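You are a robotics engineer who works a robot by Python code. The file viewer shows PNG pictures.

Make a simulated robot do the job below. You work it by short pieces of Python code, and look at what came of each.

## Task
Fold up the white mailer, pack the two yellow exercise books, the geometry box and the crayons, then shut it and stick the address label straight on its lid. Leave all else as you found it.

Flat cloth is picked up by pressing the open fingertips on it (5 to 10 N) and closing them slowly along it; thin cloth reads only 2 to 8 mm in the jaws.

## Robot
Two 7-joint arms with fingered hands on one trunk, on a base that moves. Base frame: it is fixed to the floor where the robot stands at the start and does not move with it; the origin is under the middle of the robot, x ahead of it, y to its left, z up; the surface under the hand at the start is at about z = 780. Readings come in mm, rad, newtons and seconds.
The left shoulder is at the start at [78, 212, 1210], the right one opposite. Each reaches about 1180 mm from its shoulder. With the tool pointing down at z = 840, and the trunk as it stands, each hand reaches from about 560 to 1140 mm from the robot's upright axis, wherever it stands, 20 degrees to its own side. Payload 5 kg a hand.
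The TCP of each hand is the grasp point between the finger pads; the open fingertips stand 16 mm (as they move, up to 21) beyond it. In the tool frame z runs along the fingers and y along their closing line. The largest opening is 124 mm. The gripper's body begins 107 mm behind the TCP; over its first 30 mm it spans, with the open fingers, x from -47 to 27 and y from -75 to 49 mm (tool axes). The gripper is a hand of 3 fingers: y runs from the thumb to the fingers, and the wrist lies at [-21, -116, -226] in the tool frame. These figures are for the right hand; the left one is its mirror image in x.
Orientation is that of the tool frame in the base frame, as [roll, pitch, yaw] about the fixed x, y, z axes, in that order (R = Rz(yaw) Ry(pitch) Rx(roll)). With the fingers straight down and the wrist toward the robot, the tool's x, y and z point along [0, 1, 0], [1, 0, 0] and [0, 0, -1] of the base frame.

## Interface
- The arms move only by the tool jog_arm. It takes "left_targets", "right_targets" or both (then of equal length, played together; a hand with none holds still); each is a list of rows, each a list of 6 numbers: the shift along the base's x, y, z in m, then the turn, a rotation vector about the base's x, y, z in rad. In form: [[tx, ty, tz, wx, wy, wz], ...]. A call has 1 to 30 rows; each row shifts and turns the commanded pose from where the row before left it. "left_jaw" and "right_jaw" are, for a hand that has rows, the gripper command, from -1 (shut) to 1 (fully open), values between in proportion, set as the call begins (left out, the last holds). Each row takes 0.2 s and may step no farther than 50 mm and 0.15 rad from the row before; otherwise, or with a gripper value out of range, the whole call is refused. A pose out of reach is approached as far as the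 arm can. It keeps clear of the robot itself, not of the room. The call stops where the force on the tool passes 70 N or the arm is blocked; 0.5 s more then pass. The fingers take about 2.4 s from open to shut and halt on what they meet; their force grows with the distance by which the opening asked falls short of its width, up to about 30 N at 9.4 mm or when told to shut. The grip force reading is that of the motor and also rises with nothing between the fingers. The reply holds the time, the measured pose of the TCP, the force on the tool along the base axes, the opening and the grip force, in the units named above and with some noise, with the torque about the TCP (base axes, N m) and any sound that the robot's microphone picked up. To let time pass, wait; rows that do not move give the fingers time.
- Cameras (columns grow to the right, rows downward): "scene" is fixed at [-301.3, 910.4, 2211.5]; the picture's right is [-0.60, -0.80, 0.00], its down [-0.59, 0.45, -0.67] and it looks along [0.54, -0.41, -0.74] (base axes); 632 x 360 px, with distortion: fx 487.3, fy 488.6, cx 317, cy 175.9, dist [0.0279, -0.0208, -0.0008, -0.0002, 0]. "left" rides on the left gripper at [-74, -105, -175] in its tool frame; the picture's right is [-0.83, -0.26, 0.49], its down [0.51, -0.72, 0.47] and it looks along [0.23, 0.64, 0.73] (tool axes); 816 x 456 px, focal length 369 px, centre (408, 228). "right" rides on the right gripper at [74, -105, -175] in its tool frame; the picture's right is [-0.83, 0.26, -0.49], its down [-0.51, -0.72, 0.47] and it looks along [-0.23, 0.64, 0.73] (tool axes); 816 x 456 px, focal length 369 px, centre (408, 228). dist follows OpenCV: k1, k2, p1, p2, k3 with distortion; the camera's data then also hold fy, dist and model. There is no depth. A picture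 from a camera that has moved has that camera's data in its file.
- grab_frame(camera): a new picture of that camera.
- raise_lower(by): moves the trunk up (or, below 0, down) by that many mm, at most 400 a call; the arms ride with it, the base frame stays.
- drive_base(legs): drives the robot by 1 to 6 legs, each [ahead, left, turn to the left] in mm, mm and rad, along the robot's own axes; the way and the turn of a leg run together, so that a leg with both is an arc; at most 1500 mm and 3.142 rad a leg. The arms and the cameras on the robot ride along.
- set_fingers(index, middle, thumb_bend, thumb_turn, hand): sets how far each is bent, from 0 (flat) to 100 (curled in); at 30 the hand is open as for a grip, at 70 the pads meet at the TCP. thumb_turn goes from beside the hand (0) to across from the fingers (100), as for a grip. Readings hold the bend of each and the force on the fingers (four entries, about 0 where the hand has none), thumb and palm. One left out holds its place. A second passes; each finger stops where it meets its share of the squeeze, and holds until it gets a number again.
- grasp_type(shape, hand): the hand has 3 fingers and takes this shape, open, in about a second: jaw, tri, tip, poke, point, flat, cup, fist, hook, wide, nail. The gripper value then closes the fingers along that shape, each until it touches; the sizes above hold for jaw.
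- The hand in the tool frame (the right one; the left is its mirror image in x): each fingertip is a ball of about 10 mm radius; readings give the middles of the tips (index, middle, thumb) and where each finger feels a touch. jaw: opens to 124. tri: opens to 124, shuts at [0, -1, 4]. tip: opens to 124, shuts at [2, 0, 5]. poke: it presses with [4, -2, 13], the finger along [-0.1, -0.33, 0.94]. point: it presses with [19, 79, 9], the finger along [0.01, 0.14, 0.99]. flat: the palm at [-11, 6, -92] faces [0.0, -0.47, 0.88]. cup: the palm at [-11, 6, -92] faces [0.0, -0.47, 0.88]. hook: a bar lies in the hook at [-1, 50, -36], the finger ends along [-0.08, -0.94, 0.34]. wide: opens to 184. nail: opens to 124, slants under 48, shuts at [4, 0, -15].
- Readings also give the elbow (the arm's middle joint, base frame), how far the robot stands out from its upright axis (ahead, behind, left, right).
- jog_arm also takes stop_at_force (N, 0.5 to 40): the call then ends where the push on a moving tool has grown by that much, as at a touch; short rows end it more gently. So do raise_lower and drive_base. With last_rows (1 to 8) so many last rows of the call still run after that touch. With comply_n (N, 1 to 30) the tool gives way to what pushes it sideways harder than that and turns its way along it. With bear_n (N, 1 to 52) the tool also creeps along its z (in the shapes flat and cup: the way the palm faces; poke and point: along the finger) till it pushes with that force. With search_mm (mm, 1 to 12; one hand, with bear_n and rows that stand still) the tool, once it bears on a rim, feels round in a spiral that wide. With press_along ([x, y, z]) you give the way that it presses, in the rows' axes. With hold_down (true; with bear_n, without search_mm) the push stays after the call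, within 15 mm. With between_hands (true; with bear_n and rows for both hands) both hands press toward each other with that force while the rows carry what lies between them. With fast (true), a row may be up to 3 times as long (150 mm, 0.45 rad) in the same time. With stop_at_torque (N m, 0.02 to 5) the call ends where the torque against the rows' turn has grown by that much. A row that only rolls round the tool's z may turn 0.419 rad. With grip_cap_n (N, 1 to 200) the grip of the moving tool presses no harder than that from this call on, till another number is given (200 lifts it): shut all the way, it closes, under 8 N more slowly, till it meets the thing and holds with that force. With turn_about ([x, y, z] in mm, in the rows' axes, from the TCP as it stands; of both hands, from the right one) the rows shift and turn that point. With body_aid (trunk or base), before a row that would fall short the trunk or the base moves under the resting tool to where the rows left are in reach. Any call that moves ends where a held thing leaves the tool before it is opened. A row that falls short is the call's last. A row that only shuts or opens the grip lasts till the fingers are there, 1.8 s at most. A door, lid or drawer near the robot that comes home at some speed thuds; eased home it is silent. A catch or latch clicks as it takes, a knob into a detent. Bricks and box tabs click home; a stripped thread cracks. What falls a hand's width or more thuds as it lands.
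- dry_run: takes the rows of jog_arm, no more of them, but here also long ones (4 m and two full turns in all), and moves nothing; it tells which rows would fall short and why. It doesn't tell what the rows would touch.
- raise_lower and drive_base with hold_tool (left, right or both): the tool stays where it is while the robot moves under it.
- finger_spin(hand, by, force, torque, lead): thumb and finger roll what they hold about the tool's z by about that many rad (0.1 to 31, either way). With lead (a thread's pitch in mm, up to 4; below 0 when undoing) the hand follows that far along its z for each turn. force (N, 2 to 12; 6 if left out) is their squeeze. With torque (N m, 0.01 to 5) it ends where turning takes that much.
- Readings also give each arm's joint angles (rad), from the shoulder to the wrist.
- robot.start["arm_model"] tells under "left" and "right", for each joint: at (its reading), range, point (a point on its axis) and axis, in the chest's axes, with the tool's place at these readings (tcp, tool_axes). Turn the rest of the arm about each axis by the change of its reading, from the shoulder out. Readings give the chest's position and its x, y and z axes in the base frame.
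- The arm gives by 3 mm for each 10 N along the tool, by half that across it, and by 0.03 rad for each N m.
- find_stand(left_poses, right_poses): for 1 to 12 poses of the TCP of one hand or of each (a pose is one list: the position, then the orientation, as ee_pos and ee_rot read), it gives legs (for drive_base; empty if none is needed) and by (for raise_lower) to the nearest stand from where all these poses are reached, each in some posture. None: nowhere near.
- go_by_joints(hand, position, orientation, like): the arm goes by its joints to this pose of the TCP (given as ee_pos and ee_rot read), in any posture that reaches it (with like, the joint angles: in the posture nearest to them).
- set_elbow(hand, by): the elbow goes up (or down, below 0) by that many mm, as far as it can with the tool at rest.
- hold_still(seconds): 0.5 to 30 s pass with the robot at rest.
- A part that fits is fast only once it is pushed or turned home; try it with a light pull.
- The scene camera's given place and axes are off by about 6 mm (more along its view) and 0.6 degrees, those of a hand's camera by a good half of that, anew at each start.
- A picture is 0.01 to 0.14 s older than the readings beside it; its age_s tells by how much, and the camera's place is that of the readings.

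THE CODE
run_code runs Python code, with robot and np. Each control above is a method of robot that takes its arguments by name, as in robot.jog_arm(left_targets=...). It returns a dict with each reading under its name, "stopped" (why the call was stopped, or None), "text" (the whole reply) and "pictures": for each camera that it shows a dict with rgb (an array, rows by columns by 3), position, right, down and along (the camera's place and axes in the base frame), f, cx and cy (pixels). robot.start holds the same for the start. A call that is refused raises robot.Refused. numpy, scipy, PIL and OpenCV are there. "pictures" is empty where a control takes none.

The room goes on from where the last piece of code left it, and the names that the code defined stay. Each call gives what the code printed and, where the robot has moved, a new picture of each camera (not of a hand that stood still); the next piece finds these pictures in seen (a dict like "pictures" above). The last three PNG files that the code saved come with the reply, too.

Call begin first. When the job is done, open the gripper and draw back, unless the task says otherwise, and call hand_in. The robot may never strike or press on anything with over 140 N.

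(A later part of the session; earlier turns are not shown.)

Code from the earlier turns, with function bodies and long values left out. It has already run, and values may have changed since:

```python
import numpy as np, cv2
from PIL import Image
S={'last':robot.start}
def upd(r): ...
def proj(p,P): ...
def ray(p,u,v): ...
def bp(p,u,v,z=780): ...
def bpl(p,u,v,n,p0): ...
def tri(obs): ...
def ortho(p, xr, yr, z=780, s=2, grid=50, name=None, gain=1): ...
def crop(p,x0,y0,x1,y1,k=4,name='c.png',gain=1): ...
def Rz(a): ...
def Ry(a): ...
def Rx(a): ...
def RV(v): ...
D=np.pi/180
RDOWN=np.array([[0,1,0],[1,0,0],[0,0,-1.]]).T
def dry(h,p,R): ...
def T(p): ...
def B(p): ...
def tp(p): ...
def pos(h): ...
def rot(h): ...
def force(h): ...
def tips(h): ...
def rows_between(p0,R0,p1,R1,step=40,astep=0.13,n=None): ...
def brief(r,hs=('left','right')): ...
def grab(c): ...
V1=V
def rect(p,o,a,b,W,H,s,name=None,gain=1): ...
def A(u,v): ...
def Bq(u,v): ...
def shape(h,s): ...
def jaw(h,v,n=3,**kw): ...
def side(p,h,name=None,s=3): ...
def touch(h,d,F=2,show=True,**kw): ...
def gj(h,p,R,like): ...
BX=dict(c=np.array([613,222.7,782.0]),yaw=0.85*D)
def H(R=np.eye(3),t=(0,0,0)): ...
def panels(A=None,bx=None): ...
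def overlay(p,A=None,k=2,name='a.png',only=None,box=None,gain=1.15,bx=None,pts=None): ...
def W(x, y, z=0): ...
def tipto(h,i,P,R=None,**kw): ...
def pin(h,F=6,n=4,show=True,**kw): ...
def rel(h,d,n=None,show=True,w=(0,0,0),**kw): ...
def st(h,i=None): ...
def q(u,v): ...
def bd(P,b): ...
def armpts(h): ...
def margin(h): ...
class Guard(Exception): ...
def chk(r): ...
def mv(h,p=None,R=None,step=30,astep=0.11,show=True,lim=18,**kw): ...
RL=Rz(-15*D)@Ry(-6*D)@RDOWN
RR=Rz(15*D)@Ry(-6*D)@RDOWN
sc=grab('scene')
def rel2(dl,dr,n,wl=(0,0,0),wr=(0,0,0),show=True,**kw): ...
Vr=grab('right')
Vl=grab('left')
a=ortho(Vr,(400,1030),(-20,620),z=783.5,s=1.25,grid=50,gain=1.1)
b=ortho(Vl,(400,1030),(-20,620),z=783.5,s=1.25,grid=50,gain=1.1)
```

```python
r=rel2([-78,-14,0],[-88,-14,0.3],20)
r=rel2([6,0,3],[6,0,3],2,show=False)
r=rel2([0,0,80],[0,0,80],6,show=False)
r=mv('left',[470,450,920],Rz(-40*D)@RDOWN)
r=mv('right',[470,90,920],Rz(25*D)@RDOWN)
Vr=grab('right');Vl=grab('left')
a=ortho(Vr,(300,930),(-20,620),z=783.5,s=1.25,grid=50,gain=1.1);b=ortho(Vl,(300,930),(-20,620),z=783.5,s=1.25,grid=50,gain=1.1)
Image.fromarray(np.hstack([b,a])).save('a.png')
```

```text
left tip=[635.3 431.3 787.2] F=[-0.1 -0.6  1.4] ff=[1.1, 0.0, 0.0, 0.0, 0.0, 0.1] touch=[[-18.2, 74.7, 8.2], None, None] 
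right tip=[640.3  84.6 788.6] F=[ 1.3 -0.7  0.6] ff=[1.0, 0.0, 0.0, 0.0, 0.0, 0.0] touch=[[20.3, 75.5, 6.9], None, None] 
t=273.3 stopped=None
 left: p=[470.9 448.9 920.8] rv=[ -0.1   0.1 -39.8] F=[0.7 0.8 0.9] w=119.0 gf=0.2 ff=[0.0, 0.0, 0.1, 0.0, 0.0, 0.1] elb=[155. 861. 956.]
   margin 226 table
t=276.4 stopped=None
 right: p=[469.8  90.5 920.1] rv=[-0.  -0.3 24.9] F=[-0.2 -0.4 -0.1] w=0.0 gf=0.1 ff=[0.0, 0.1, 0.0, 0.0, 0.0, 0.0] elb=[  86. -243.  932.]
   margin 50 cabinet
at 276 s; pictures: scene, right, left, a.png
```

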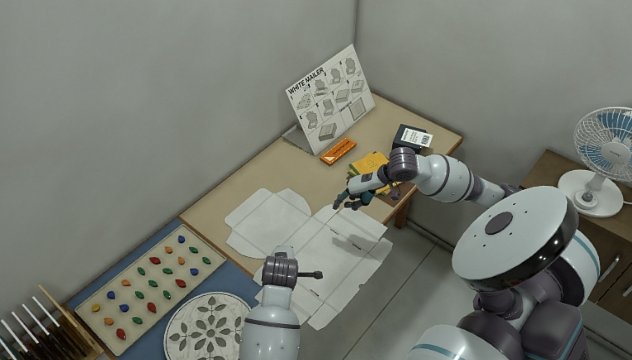

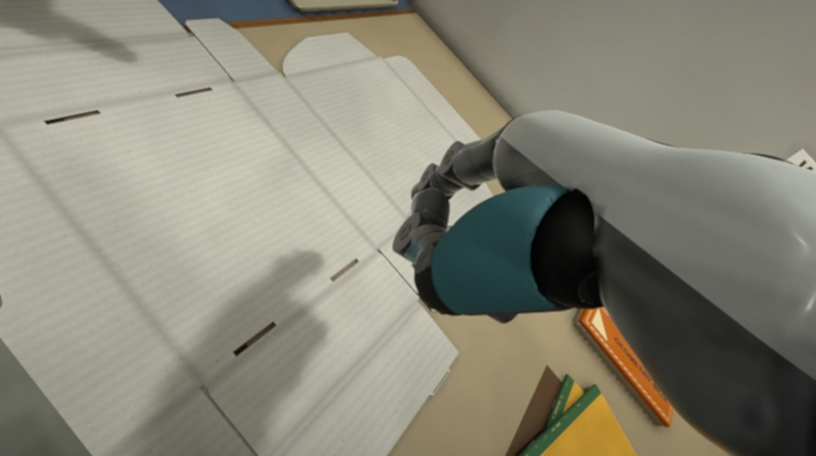

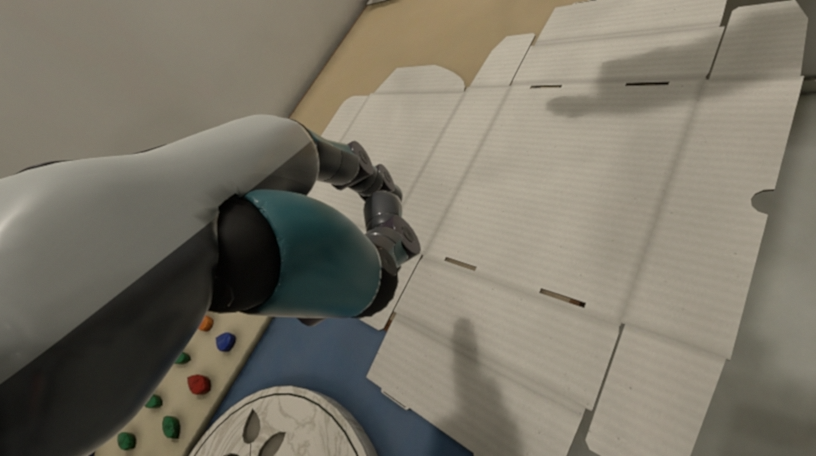

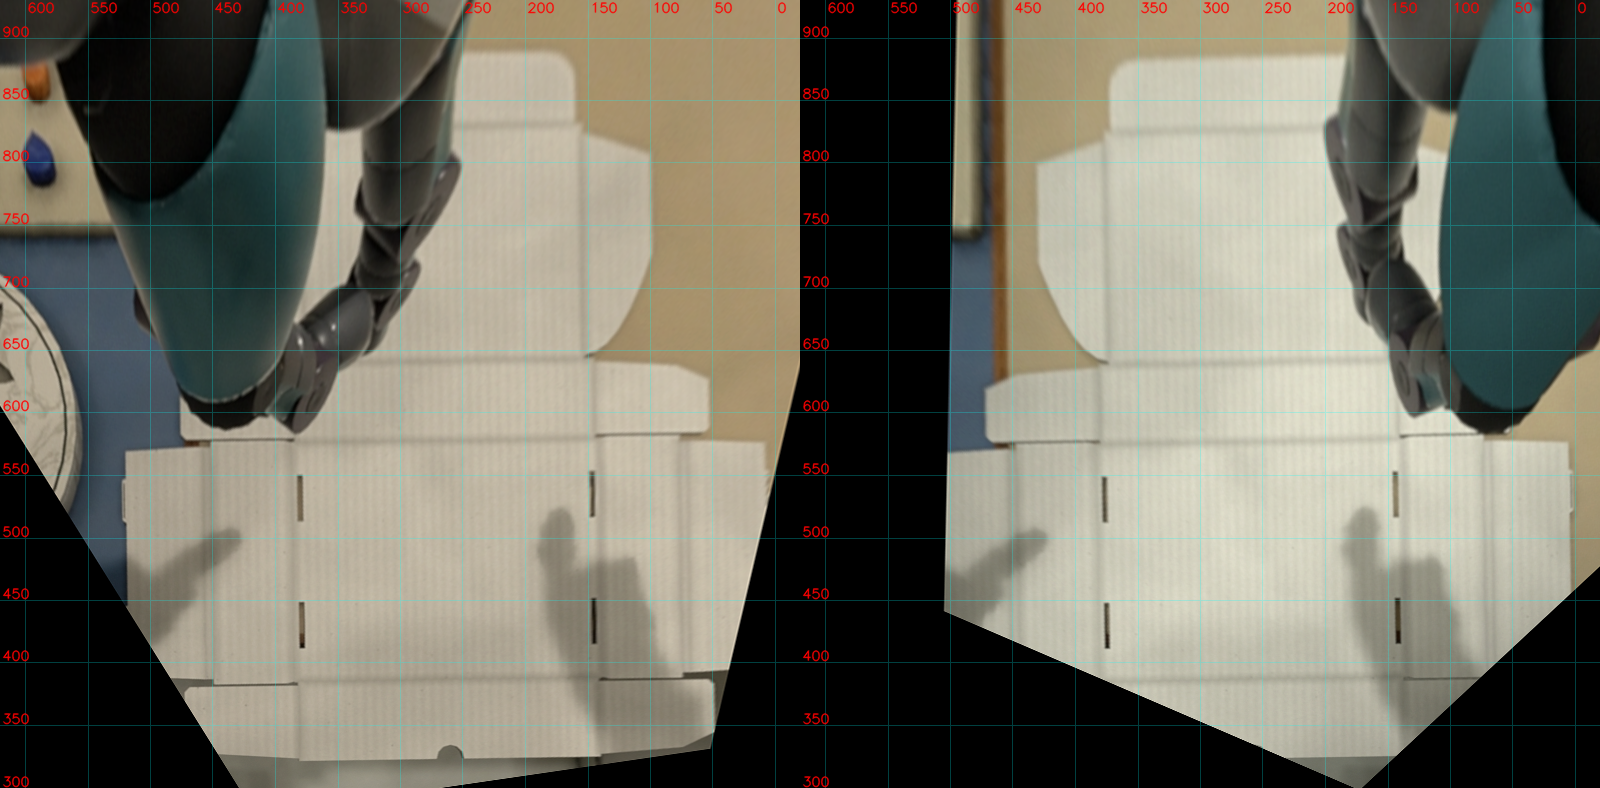

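```python
BX['c']=np.array([482.3,261.5,782.]);BX['yaw']=0.95*D
r=mv('right',[540,130,940],Rz(15*D)@RDOWN)
r=upd(robot.drive_base(legs=[[-70,30,0]])); brief(r); print(T(r['robot x, y, heading'][:2]+[0]),margin('right'))
shape('left','jaw')
def hookthumb(h,idx=93):
    shape(h,'nail'); r=jaw(h,-0.4)
    r=upd(robot.set_fingers(index=idx,hand=h)); r=upd(robot.hold_still(seconds=1.5)); print(r[h+'_fingertips'],r[h+'_bend']); S['i'+h]=2
hookthumb('right')
RL=Rz(-90*D)@Ry(-1*D)@RDOWN
dry('left',W(45,95,16),RL)
dry('right',W(-120,-40,-35),RDOWN)
```

```text
t=279.2 stopped=None
 right: p=[540.  132.  940.9] rv=[ 0.2  0.1 15.2] F=[0.3 0.1 0.5] w=0.0 gf=0.1 ff=[0.0, 0.0, 0.0, 0.0, 0.1, 0.1] elb=[ 171. -180.  926.]
   margin 119 cabinet
t=280.9 stopped=None
 left: p=[401.8 477.5 920.6] rv=[ -0.    0.1 -40.1] F=[-0.1 -0.2 -0.6] w=119.0 gf=0.0 ff=[0.0, 0.0, 0.0, 0.0, 0.0, 0.0] elb=[ 88. 888. 959.]
 right: p=[471.8 160.3 938.3] rv=[ 0.2  0.1 15.1] F=[-0.3 -0.5  0.5] w=0.0 gf=0.1 ff=[0.0, 0.0, 0.1, 0.0, 0.0, 0.1] elb=[  99. -151.  926.]
[-240.89653505  350.23596246    0.        ] (np.float64(139.6463977155796), 'cabinet')
jaw [[-8.7, 70.2, 4.1], [15.6, 71.4, 5.2], [-0.3, -72.2, 1.7]] [31.0, 30.0, 34.0, 97.0] 117.5
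nail [[-0.9, 70.9, 3.0], [-13.3, -3.6, -55.8], [-0.6, -72.2, 2.6]] [30.0, 93.0, 34.0, 97.0] 118.0
[[6.4, -16.7, -54.4], [-13.3, -3.6, -55.8], [3.2, -29.6, -15.9]] [93.0, 93.0, 50.0, 100.0]
every row is in reach
left fingertips at the last pose, as now bent (base frame): [[441.0, 394.0, 795.0], [466.0, 398.0, 794.0], [418.0, 534.0, 795.0]]
every row is in reach
right fingertips at the last pose, as now bent (base frame): [[288.0, 298.0, 800.0], [305.0, 281.0, 802.0], [276.0, 291.0, 762.0]]
at 293 s; pictures: scene, right, left
```

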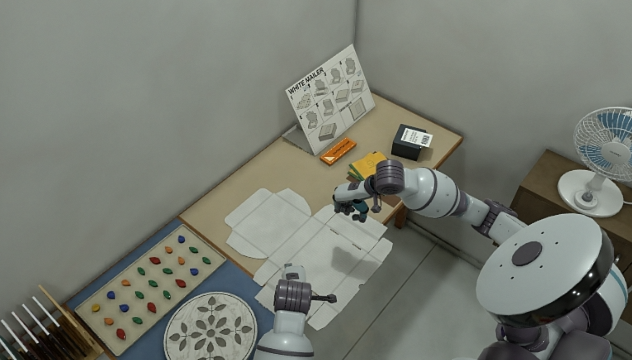

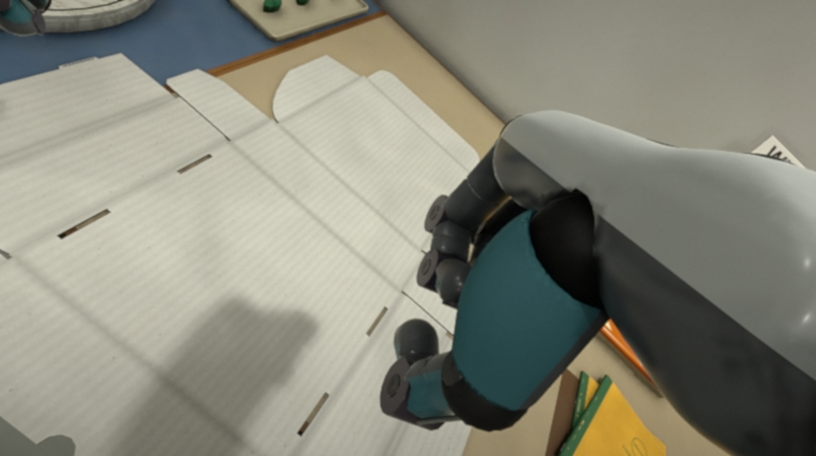

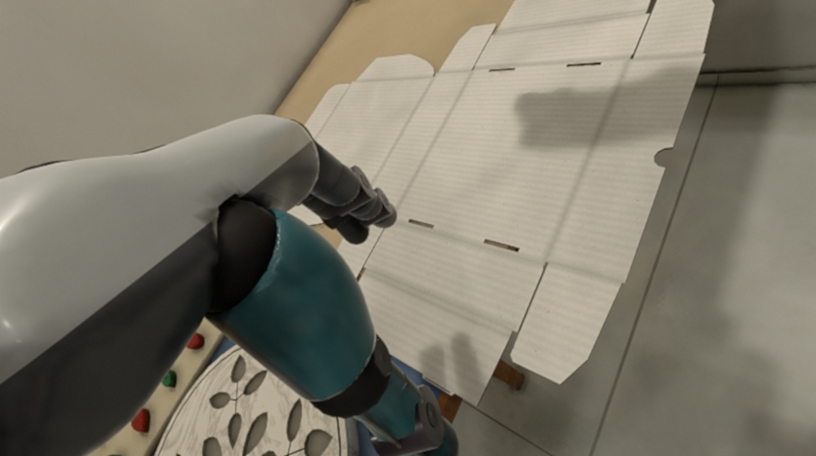

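```python
r=mv('left',W(35,100,70),RL)
r=mv('left',W(35,100,20),RL,step=15)
r=pin('left',10)
r=upd(robot.set_fingers(index=15,middle=15,hand='right')); r=upd(robot.hold_still(seconds=2)); print(r['right_fingertips'],r['right_bend'])
RR=Rz(1*D)@Ry(-20*D)@RDOWN
r=tipto('right',2,W(-182,-55,60),RR)
r=tipto('right',2,W(-182,-55,-17),RR,step=15)
r=tipto('right',2,W(-148,-55,-17),RR,step=10); print(tips('right'))
Vl=grab('left'); overlay(Vl,name='a.png');
```

```text
t=297.7 stopped=None
 left: p=[515.1 362.1 852.5] rv=[ -0.9  -0.9 -90.1] F=[-0.2 -0.8  0. ] w=117.5 gf=0.0 ff=[0.0, 0.0, 0.0, 0.2, 0.0, 0.0] elb=[203. 750. 949.]
   margin 158 table
t=299.3 stopped=None
 left: p=[516.2 362.1 802.1] rv=[ -0.8  -0.8 -89.9] F=[ 0.  -0.7  0.6] w=117.5 gf=0.0 ff=[0.1, 0.0, 0.0, 0.1, 0.0, 0.1] elb=[192. 743. 933.]
   margin 127 table
t=300.6 stopped=None
 left: p=[515.9 361.2 796.7] rv=[ -1.1  -1.5 -89.9] F=[-0.6  1.5  8.7] w=117.1 gf=0.1 ff=[0.1, 6.1, 0.1, 0.1, 2.8, 0.1] elb=[188. 743. 933.]
  ! left_touch: [-, [10.6, 74.4, 14.6], [0.4, -73.2, 10.4]]
[[11.7, 92.1, -7.1], [-15.1, 98.5, -2.3], [3.2, -29.6, -15.9]] [19.0, 17.0, 41.0, 99.0]
t=309.3 stopped=None
 right: p=[335.2 202.  835.4] rv=[  0.2 -20.1   0.9] F=[-0.2 -0.4  0.8] w=112.8 gf=0.1 ff=[0.1, 0.0, 0.1, 0.0, 0.1, 0.0] elb=[ -84. -161.  835.]
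  ! left_touch: [-, [10.8, 75.2, 15.8], [-4.0, -75.7, 11.5]]
   margin 129 cabinet
t=311.3 stopped=None
 right: p=[333.6 199.8 763.3] rv=[  0.2 -20.    1.1] F=[-0.5  0.5  0.5] w=112.8 gf=0.0 ff=[0.0, 0.0, 0.0, 0.0, 0.0, 0.0] elb=[-119. -157.  832.]
  ! left_touch: [-, [11.3, 75.2, 16.6], [-4.7, -78.0, 12.1]]
   margin 133 cabinet
t=312.8 stopped=None
 right: p=[368.4 202.5 760.4] rv=[  0.2 -19.9   1.1] F=[ 0.7 -0.6 -0.8] w=112.8 gf=0.1 ff=[0.1, 0.1, 0.0, 0.0, 0.1, 0.0] elb=[ -99. -146.  826.]
  ! left_touch: [-, [11.0, 75.3, 14.7], [-4.5, -77.7, 12.8]]
   margin 144 cabinet
[[456.8356837  215.50506543 802.62862779]
 [466.29817107 188.28502101 799.34373599]
 [335.8145801  204.8165881  765.22409681]]
at 314 s; pictures: scene, right, left, a.png
```

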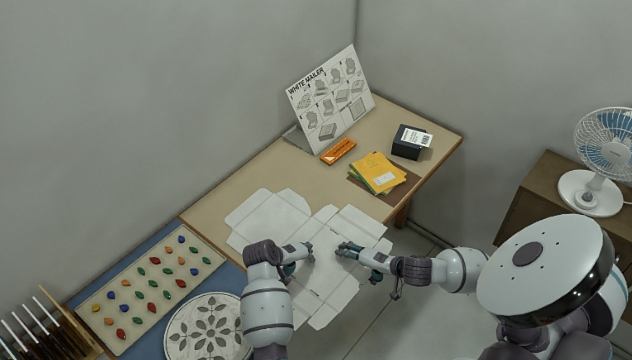

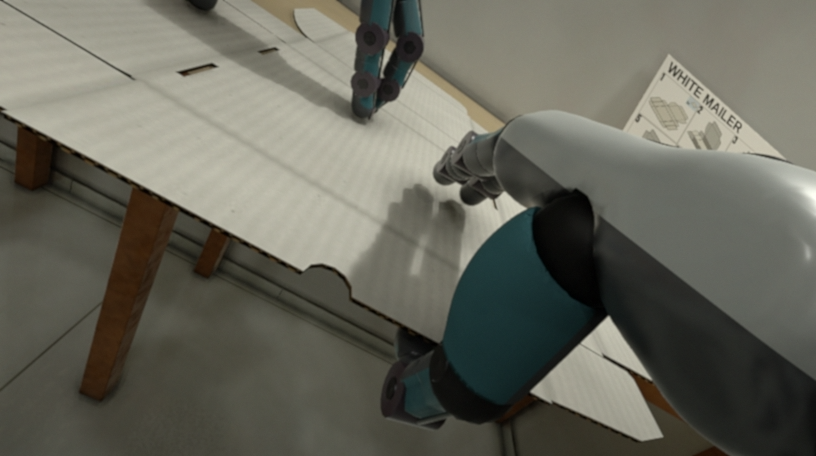

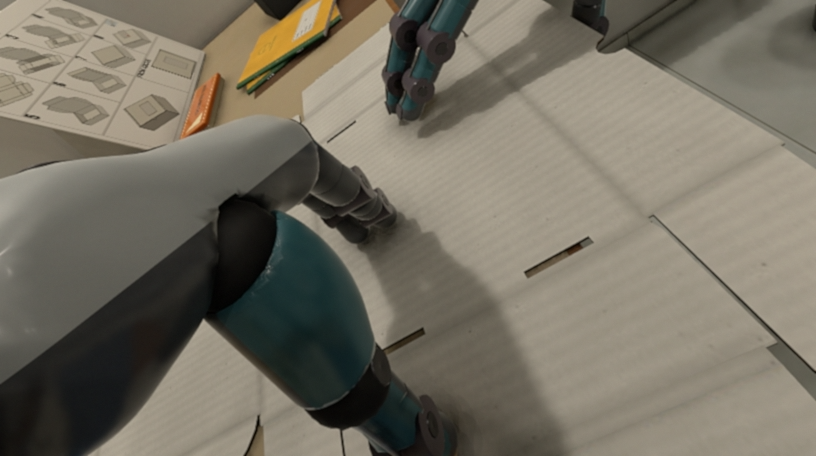

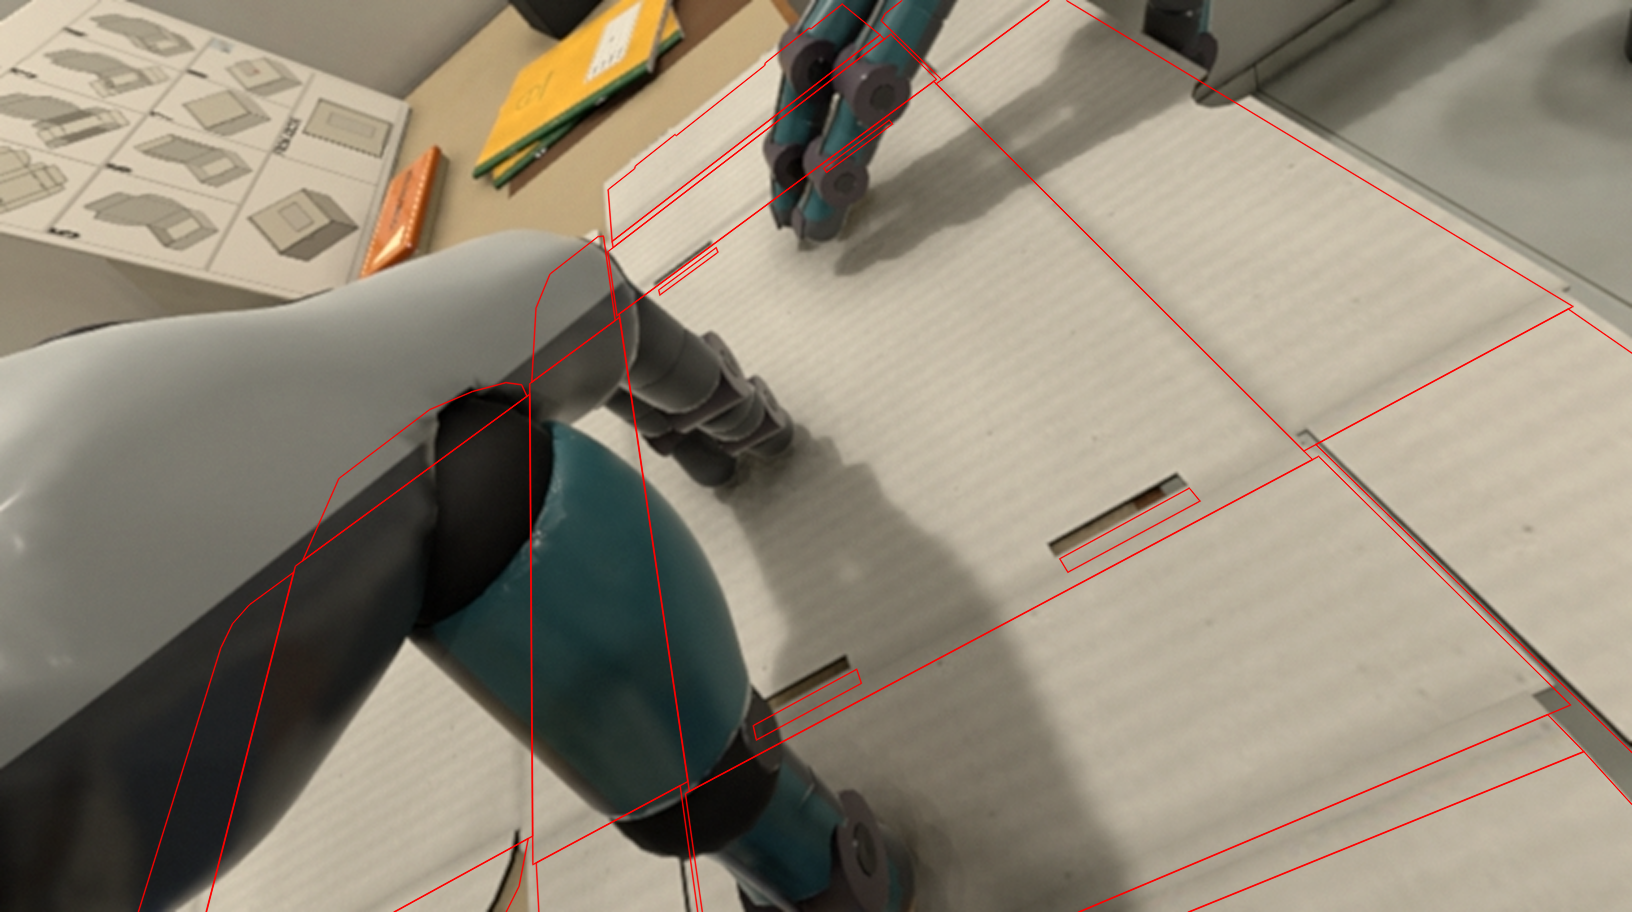

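```python
def path(h,pts,i=None,Rs=None,show=True,still=0,**kw):
    # pts: way points of fingertip i (table frame), one row each; Rs optional orientations
    i=S.get('i'+h,0) if i is None else i
    off=np.array(S['last'][h+'_fingertips'][i]) if not isinstance(i,(list,tuple,np.ndarray)) else np.array(i,float)
    p0=pos(h);R0=rot(h);rows=[]
    for k,P in enumerate(pts):
        R1=R0 if Rs is None else Rs[k]
        p1=np.array(P)-R1@off
        rows+=rows_between(p0,R0,p1,R1,step=45,astep=0.14);p0,R0=p1,R1
    rows+=[[0.]*6]*still
    for j in range(0,len(rows),30):
        r=upd(robot.jog_arm(**{h+'_targets':rows[j:j+30]},**kw))
        if r['stopped']: break
    if show: st(h)
    return r
def frontpt(th,y=-55,rho=52,off=12.5):
    t=th*D; return W(-95.5-rho*np.cos(t)-off*np.sin(t),y,rho*np.sin(t)-off*np.cos(t))
for a,b in ((0,30),(30,60),(60,100)):
    r=path('right',[frontpt(t) for t in np.arange(a,b+1,5)],still=3); print(b,T(r['right_mean force']).round(2),T(r['left_mean force']).round(2))
Va=grab('left')
r=path('right',[frontpt(100)+[-8*k,0,0] for k in range(1,7)],still=3)
Vb=grab('left');Vr=grab('right')
overlay(Vb,{'front':75},name='a.png',only=['front','eFL','eFR','floor']);
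```

```text
right tip=[335.1 205.4 794.9] F=[-0.9  0.1 -2.5] ff=[0.1, 0.0, 0.1, 0.0, 3.2, 0.0] touch=[None, None, [3.5, -26.5, -23.0]] 
30 [-0.06 -0.13 -3.49] [ 0.28  0.53 12.22]
right tip=[349.1 201.1 821. ] F=[-4.1 -1.6 -3.5] ff=[0.0, 0.0, 0.0, 0.0, 4.2, 0.0] touch=[None, None, [2.0, -27.0, -21.8]] 
60 [-3.98 -1.66 -3.41] [ 4.98 -0.69 11.63]
right tip=[382.8 202.7 833.2] F=[-8.8 -5.6 -2.2] ff=[0.0, 0.1, 0.0, 0.0, 9.6, 0.0] touch=[None, None, [0.8, -26.3, -21.8]] 
100 [-9.   -5.84 -2.47] [ 8.18  1.63 10.86]
right tip=[339.8 210.6 839.5] F=[-1.6 -0.6  0.3] ff=[0.0, 0.0, 0.0, 0.0, 0.0, 0.1] touch=None
at 328 s; pictures: scene, right, left, a.png
```

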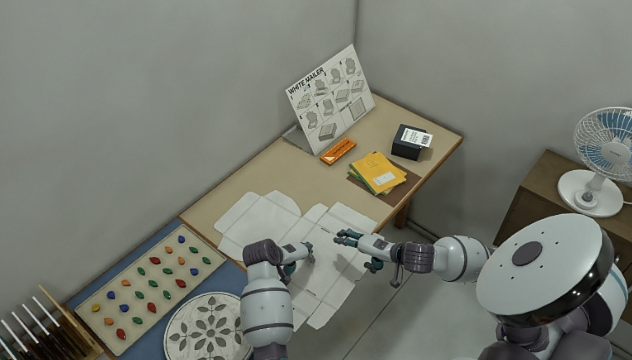

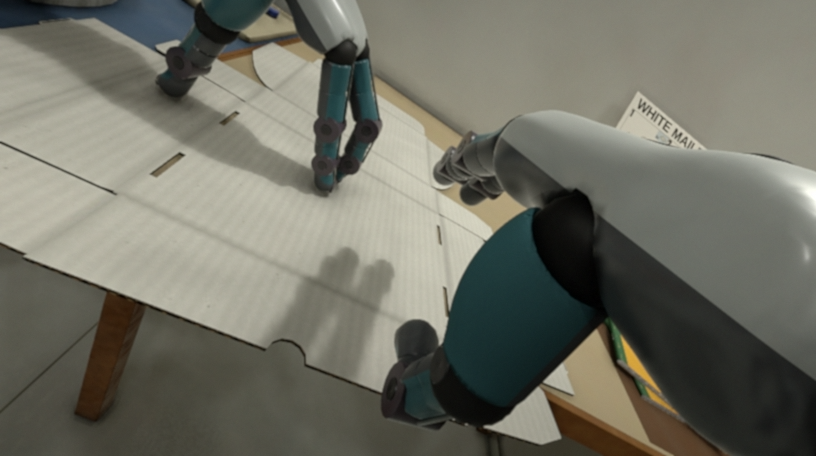

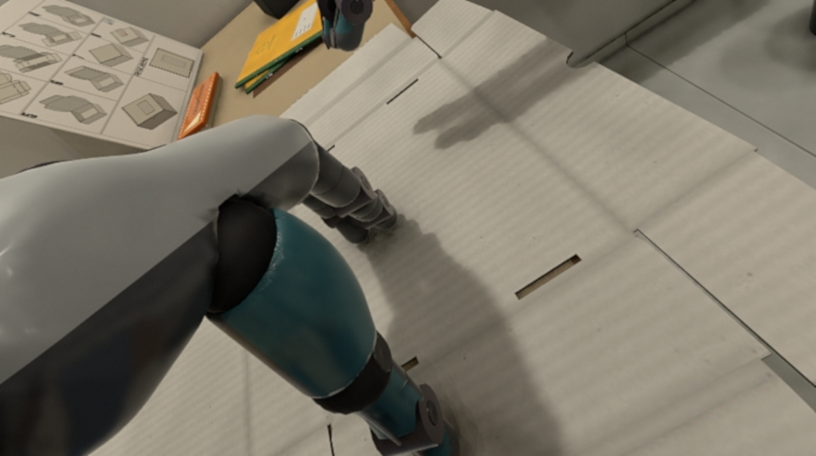

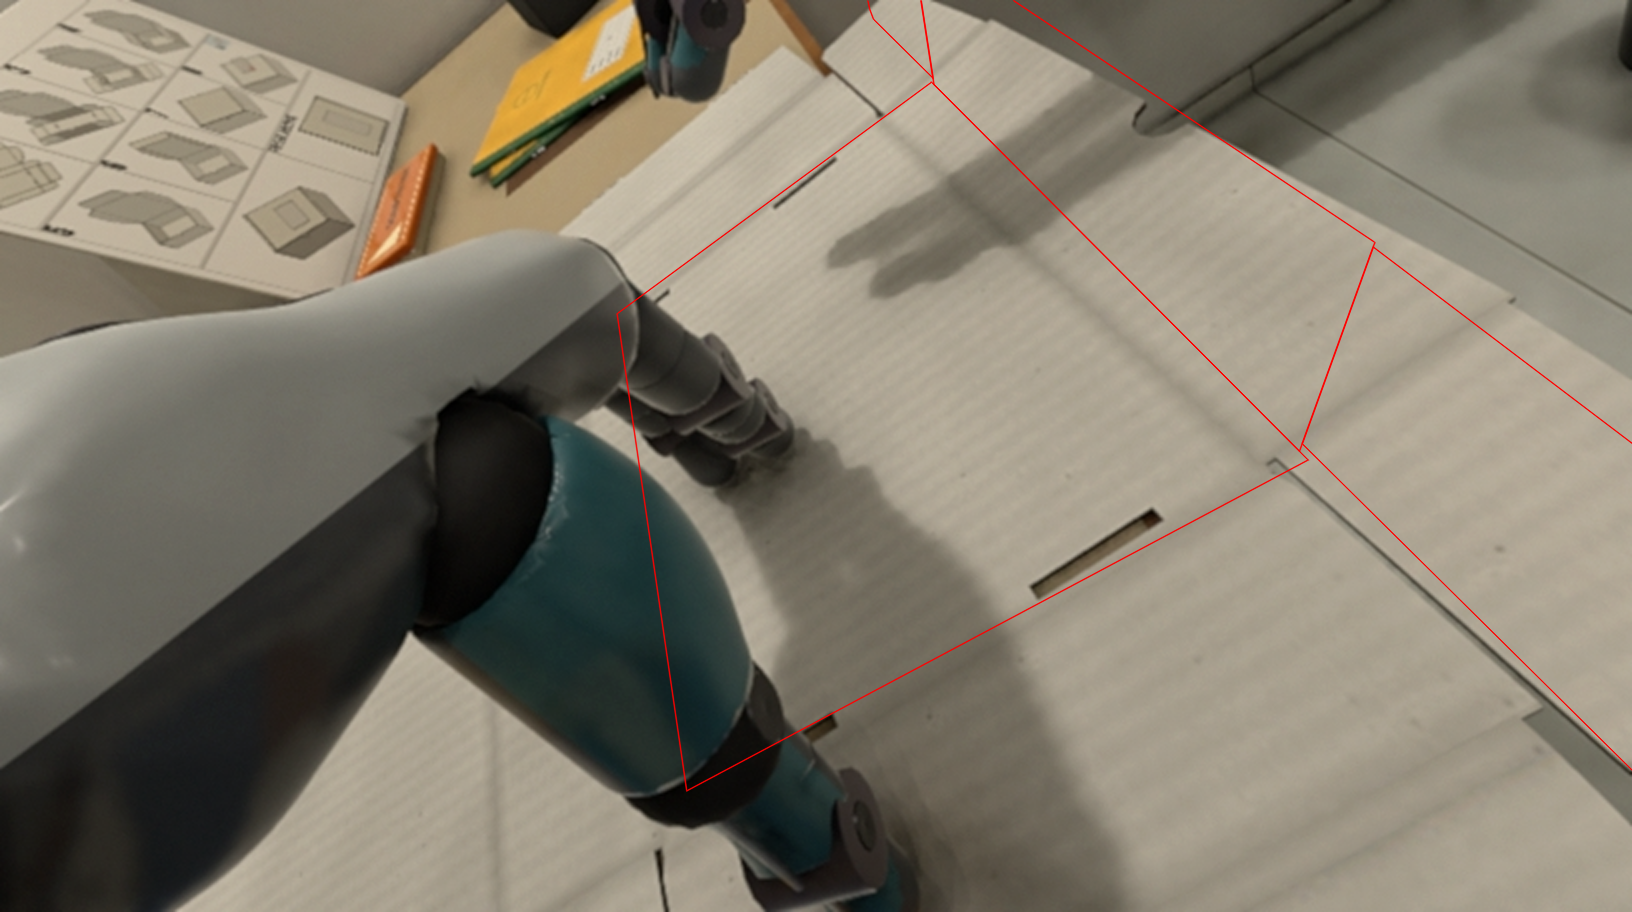

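```python
Image.fromarray(Va['rgb']).resize((1632,912),Image.BICUBIC).save('a.png')
a=ortho(Vb,(300,700),(-20,520),z=783.5,s=2.4,grid=20,gain=1.1,name='b.png')
```

```text
at 328 s; pictures: a.png, b.png
```

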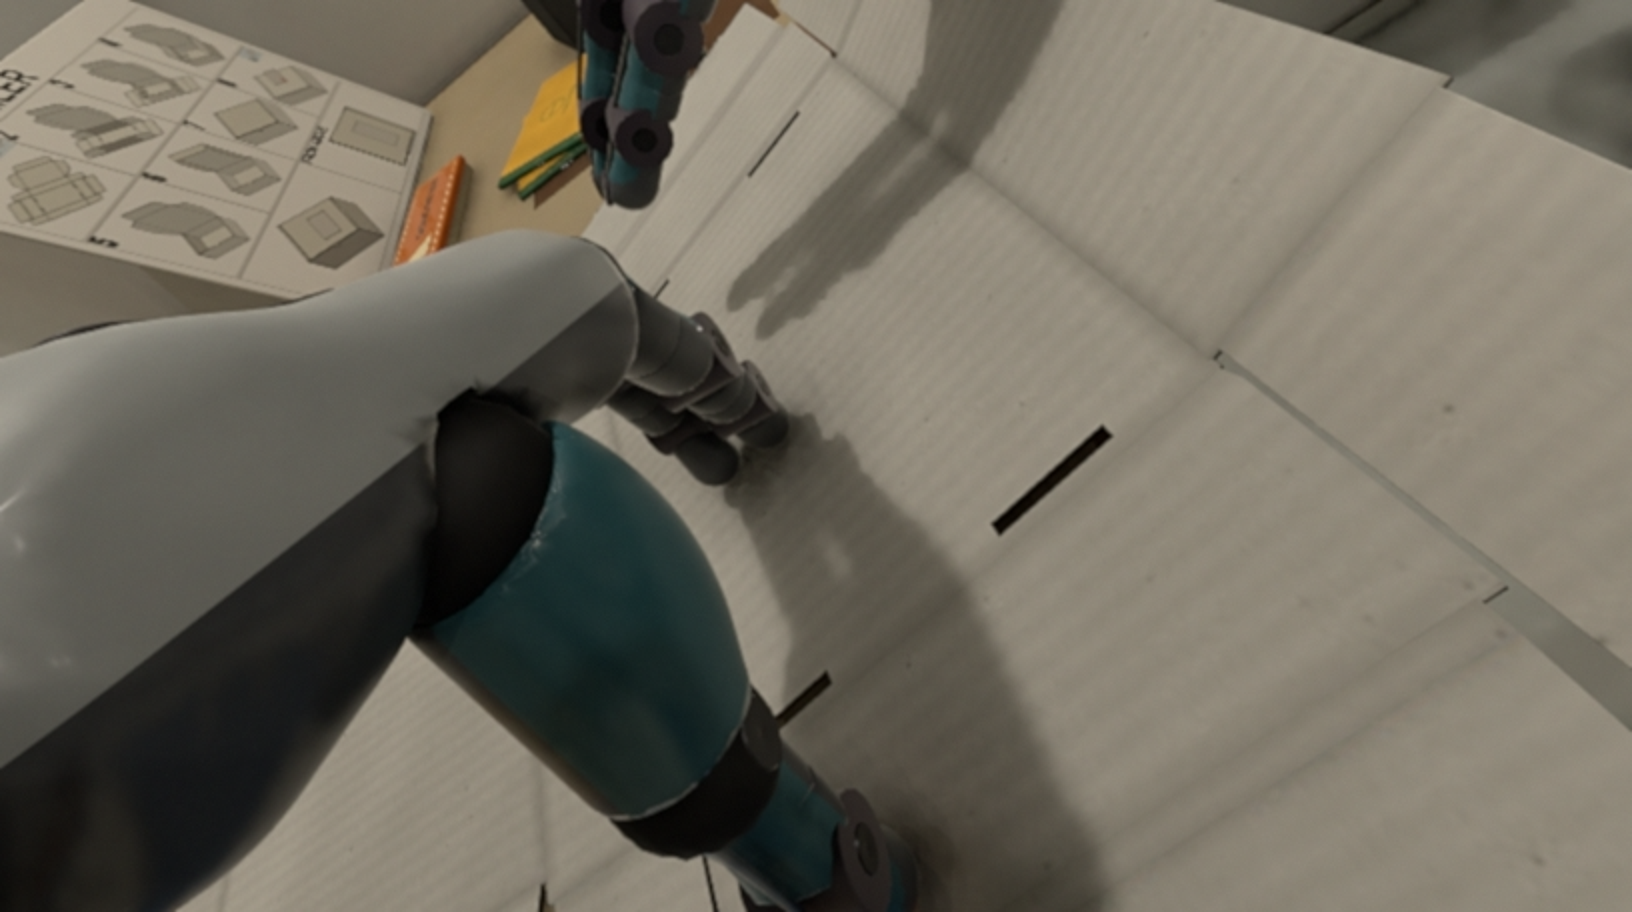

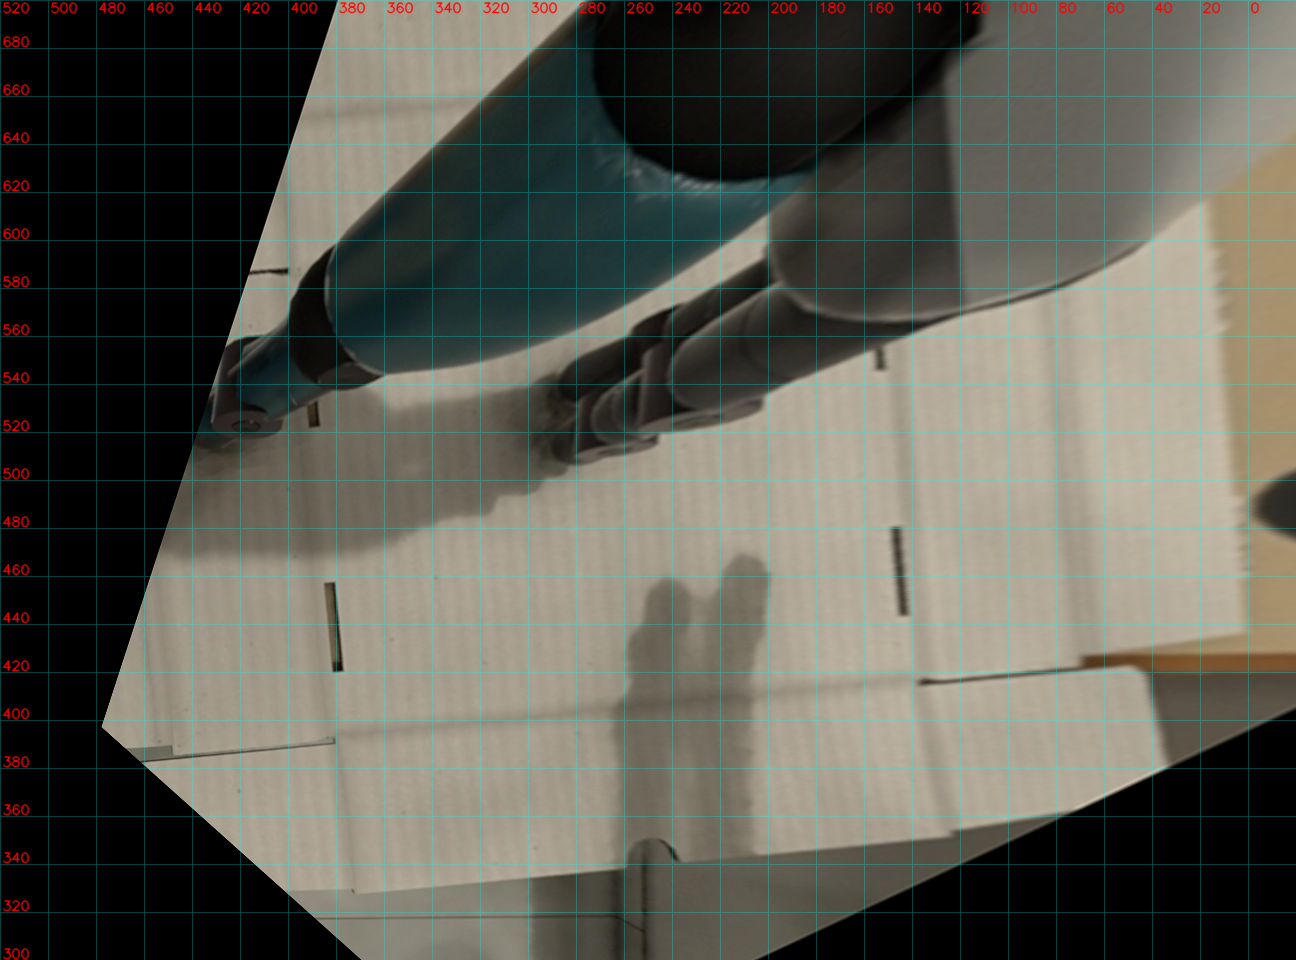

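```python
r=rel('left',[0,0,12],n=6,show=False); r=rel('left',[0,0,60],n=4,show=False)
r=tipto('right',2,[290,170,900],Rz(6*D)@Ry(-32*D)@RDOWN)
r=upd(robot.set_fingers(index=93,middle=93,hand='right')); r=upd(robot.hold_still(seconds=2.5)); print(r['right_fingertips'],r['right_bend'])
Vr=grab('right');Vl=grab('left')
a=ortho(Vr,(300,700),(20,500),z=783.5,s=1.7,grid=20,gain=1.1);b=ortho(Vl,(300,700),(20,500),z=783.5,s=1.7,grid=20,gain=1.1)
Image.fromarray(np.hstack([b,a])).save('a.png')
```

```text
t=331.5 stopped=None
 right: p=[346.9 185.1 871.7] rv=[  0.8 -26.8   3.7] F=[-0.7 -0.3  0.1] w=113.5 gf=0.0 ff=[0.1, 0.1, 0.1, 0.0, 0.0, 0.1] elb=[ -96. -182.  856.]
  ! right hand out of reach, approached as far as the arm can: row 3 (row 3: joint 4 at its end (1 is at the shoulder); short by 17.0 mm and 0.035 rad)
   margin 108 cabinet
[[8.1, -13.3, -12.3], [-12.9, -18.2, -48.0], [2.8, -29.7, -16.1]] [78.0, 91.0, 50.0, 100.0]
at 335 s; pictures: scene, right, left, a.png
```

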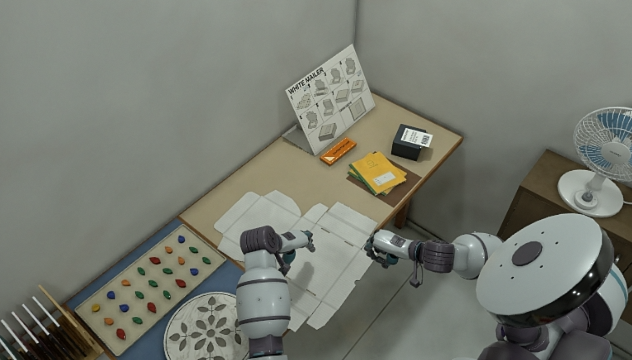

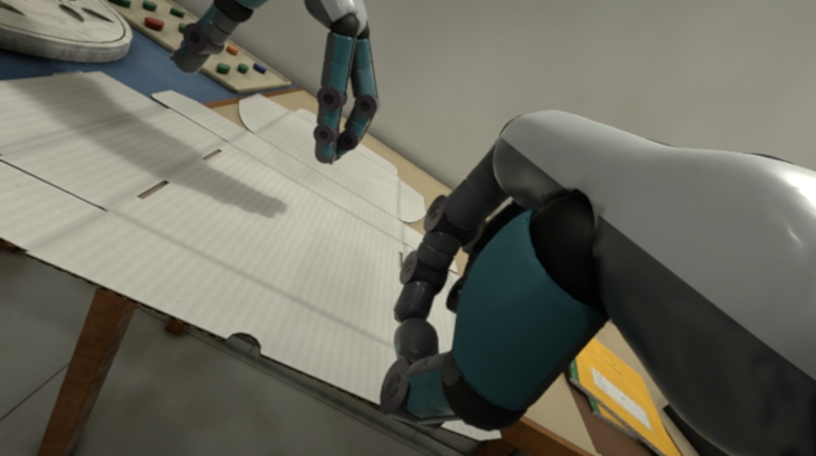

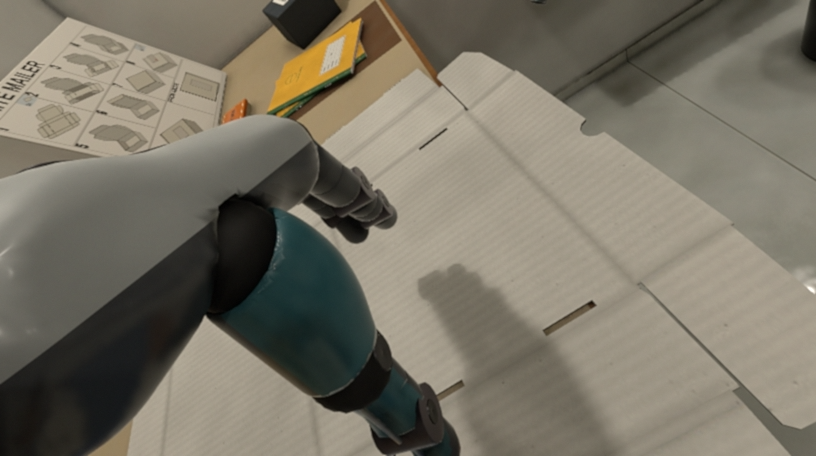

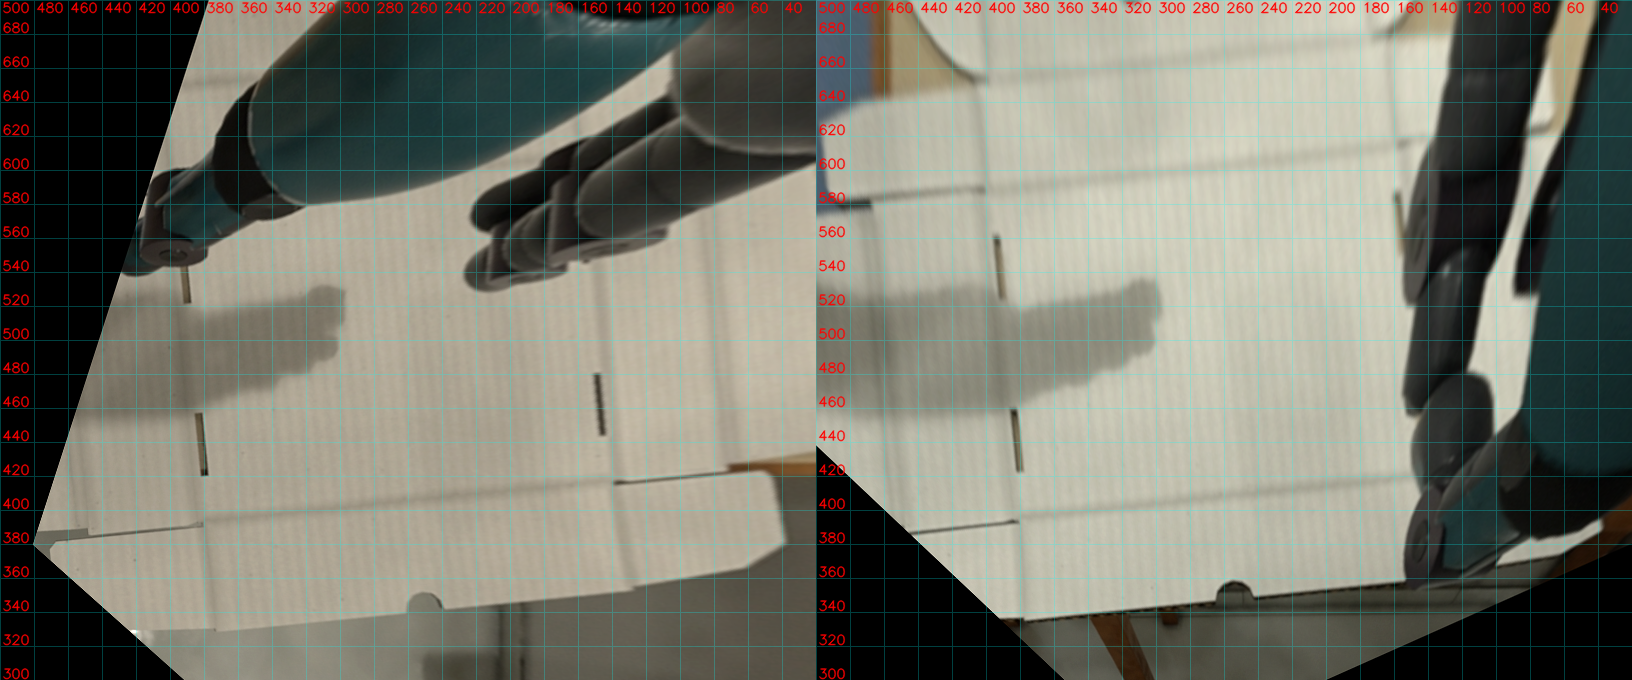

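```python
BX['c']=np.array([502,270,782.]);BX['yaw']=5.5*D
r=rel('right',[60,0,10],n=3,show=False)
r=upd(robot.drive_base(legs=[[-60,10,0]])); print(T(r['robot x, y, heading'][:2]+[0]),margin('right'))
hookthumb('right')
RL=Rz(-85*D)@Ry(-1*D)@RDOWN
r=mv('left',W(-36,62,60),RL)
r=mv('left',W(-36,62,20),RL,step=15)
def press(h,F,n=5,show=True,**kw):
    r=upd(robot.jog_arm(**{h+'_targets':[[0]*6]*n},bear_n=F,press_along=[0,0,-1],**kw))
    if show: brief(r,(h,))
    return r
r=press('left',22)
RR=Rz(6*D)@Ry(-30*D)@RDOWN
r=tipto('right',2,W(-184,-78,60),RR)
r=tipto('right',2,W(-184,-78,-15),RR,step=15)
r=tipto('right',2,W(-150,-78,-14),RR,step=10); print(tips('right')); brief(r,('left',))
```

```text
[-296.86227412  357.53774655    0.        ] (np.float64(132.61764747273145), 'cabinet')
nail [[0.2, 62.9, 5.5], [-12.6, -5.2, -57.1], [0.4, -65.6, 3.7]] [34.0, 93.0, 34.0, 97.0] 111.7
[[8.0, -15.4, -53.1], [-12.6, -5.2, -57.1], [3.7, -30.3, -16.4]] [93.0, 93.0, 50.0, 100.0]
t=346.0 stopped=None
 left: p=[463.1 326.8 841.9] rv=[ -1.   -0.5 -85.1] F=[0.3 0.3 0.2] w=122.8 gf=0.2 ff=[0.0, 0.1, 0.0, 0.0, 0.0, 0.0] elb=[153. 724. 944.]
   margin 167 table
t=347.0 stopped=None
 left: p=[458.2 328.3 802.5] rv=[ -0.3  -0.9 -85.1] F=[ 0.8  0.5 -0.7] w=122.8 gf=0.0 ff=[0.0, 0.0, 0.0, 0.0, 0.0, 0.0] elb=[138. 725. 928.]
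   margin 141 table
t=348.5 stopped=None
 left: p=[457.9 327.1 796.1] rv=[ -0.8  -2.2 -85. ] F=[-0.2  3.  21.8] w=115.9 gf=0.0 ff=[0.0, 11.6, 0.0, 0.0, 9.9, 0.0] elb=[136. 730. 920.]
  ! left_touch: [-, [10.5, 74.2, 14.6], [-0.6, -75.7, 10.6]]
t=350.5 stopped=None
 right: p=[361.3 173.4 841.5] rv=[  1.5 -29.9   5.8] F=[ 0.4 -0.5  0.2] w=25.7 gf=0.1 ff=[0.1, 0.0, 0.1, 0.1, 0.0, 0.0] elb=[-147. -172.  863.]
  ! left_touch: [-, [10.2, 75.5, 15.4], [-3.9, -80.3, 10.6]]
   margin 118 cabinet
t=352.3 stopped=None
 right: p=[360.7 176.1 767.3] rv=[  1.5 -29.9   5.8] F=[0.4 0.3 0.1] w=25.7 gf=0.1 ff=[0.1, 0.1, 0.0, 0.0, 0.0, 0.1] elb=[-176. -158.  842.]
  ! left_touch: [-, [10.3, 74.5, 14.9], [-4.3, -79.8, 9.6]]
   margin 132 cabinet
t=354.0 stopped=None
 right: p=[395.5 176.3 769.4] rv=[  1.7 -30.3   5.8] F=[ 0.7  0.5 -1.3] w=25.7 gf=0.1 ff=[0.0, 0.1, 0.0, 0.0, 0.1, 0.0] elb=[-151. -151.  837.]
  ! left_touch: [-, [10.1, 74.9, 14.6], [-4.9, -80.4, 11.7]]
   margin 139 cabinet
[[354.8149765  180.00906013 807.47001483]
 [363.70558191 160.2006496  816.01308265]
 [360.90047165 176.44030465 768.25750747]]
t=354.0 stopped=None
 left: p=[458.4 328.5 795.8] rv=[ -0.5  -1.8 -85.3] F=[-1.4  5.2 22. ] w=113.1 gf=0.1 ff=[0.0, 12.6, 0.1, 0.0, 9.1, 0.0] elb=[135. 727. 925.]
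  ! left_touch: [-, [10.1, 74.9, 14.6], [-4.9, -80.4, 11.7]]
at 354 s; pictures: scene, right, left
```

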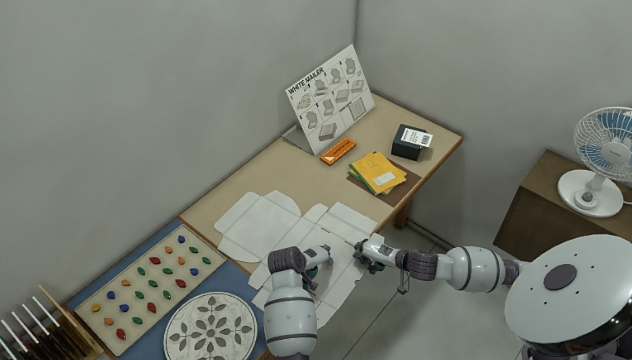

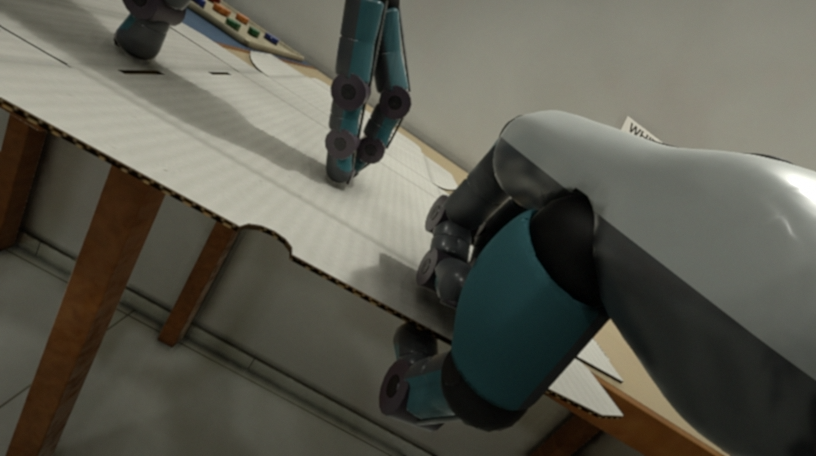

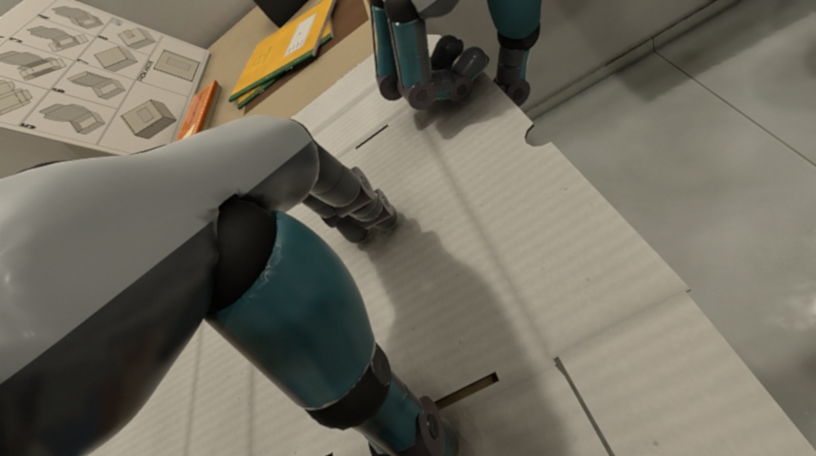

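```python
fp=lambda t: frontpt(t,y=-78,rho=54)
for b in (15,30,45,60):
    r=path('right',[fp(b-10),fp(b-5),fp(b)],still=3,show=False); print(b,tips('right')[2].round(1),(tips('right')[2]-fp(b)).round(1),T(r['right_mean force']).round(2),T(r['left_mean force']).round(2),r['right_finger forces'],pos('left').round(1))
Va=grab('left'); overlay(Va,{'front':60},name='a.png',only=['front','eFL','eFR','floor']);
```

```text
15 [359.4 178.3 781.6] [ 0.1  0.4 -2.3] [ 1.12  0.12 -3.63] [-2.31  4.82 23.1 ] [0.1, 0.0, 0.1, 0.0, 3.2, 0.0] [459.6 328.3 796.2]
30 [363.4 176.5 794.4] [ 1.7 -1.6 -3.8] [ 0.84  0.3  -7.47] [-1.45  4.92 22.92] [0.0, 0.0, 0.0, 0.1, 6.3, 0.1] [460.  328.3 796.4]
45 [365.5 177.4 813.3] [-2.1 -1.3  2. ] [-1.32 -0.52 -5.99] [-1.36  3.58 22.09] [0.0, 0.0, 0.0, 0.0, 5.0, 0.0] [458.5 327.9 795.2]
60 [377.2 178.8 823.4] [ 0.4 -0.8  0.9] [-2.91 -1.17 -5.28] [ 0.04  3.76 22.81] [0.1, 0.1, 0.0, 0.0, 5.0, 0.0] [458.6 327.7 795.2]
at 364 s; pictures: scene, right, a.png
```

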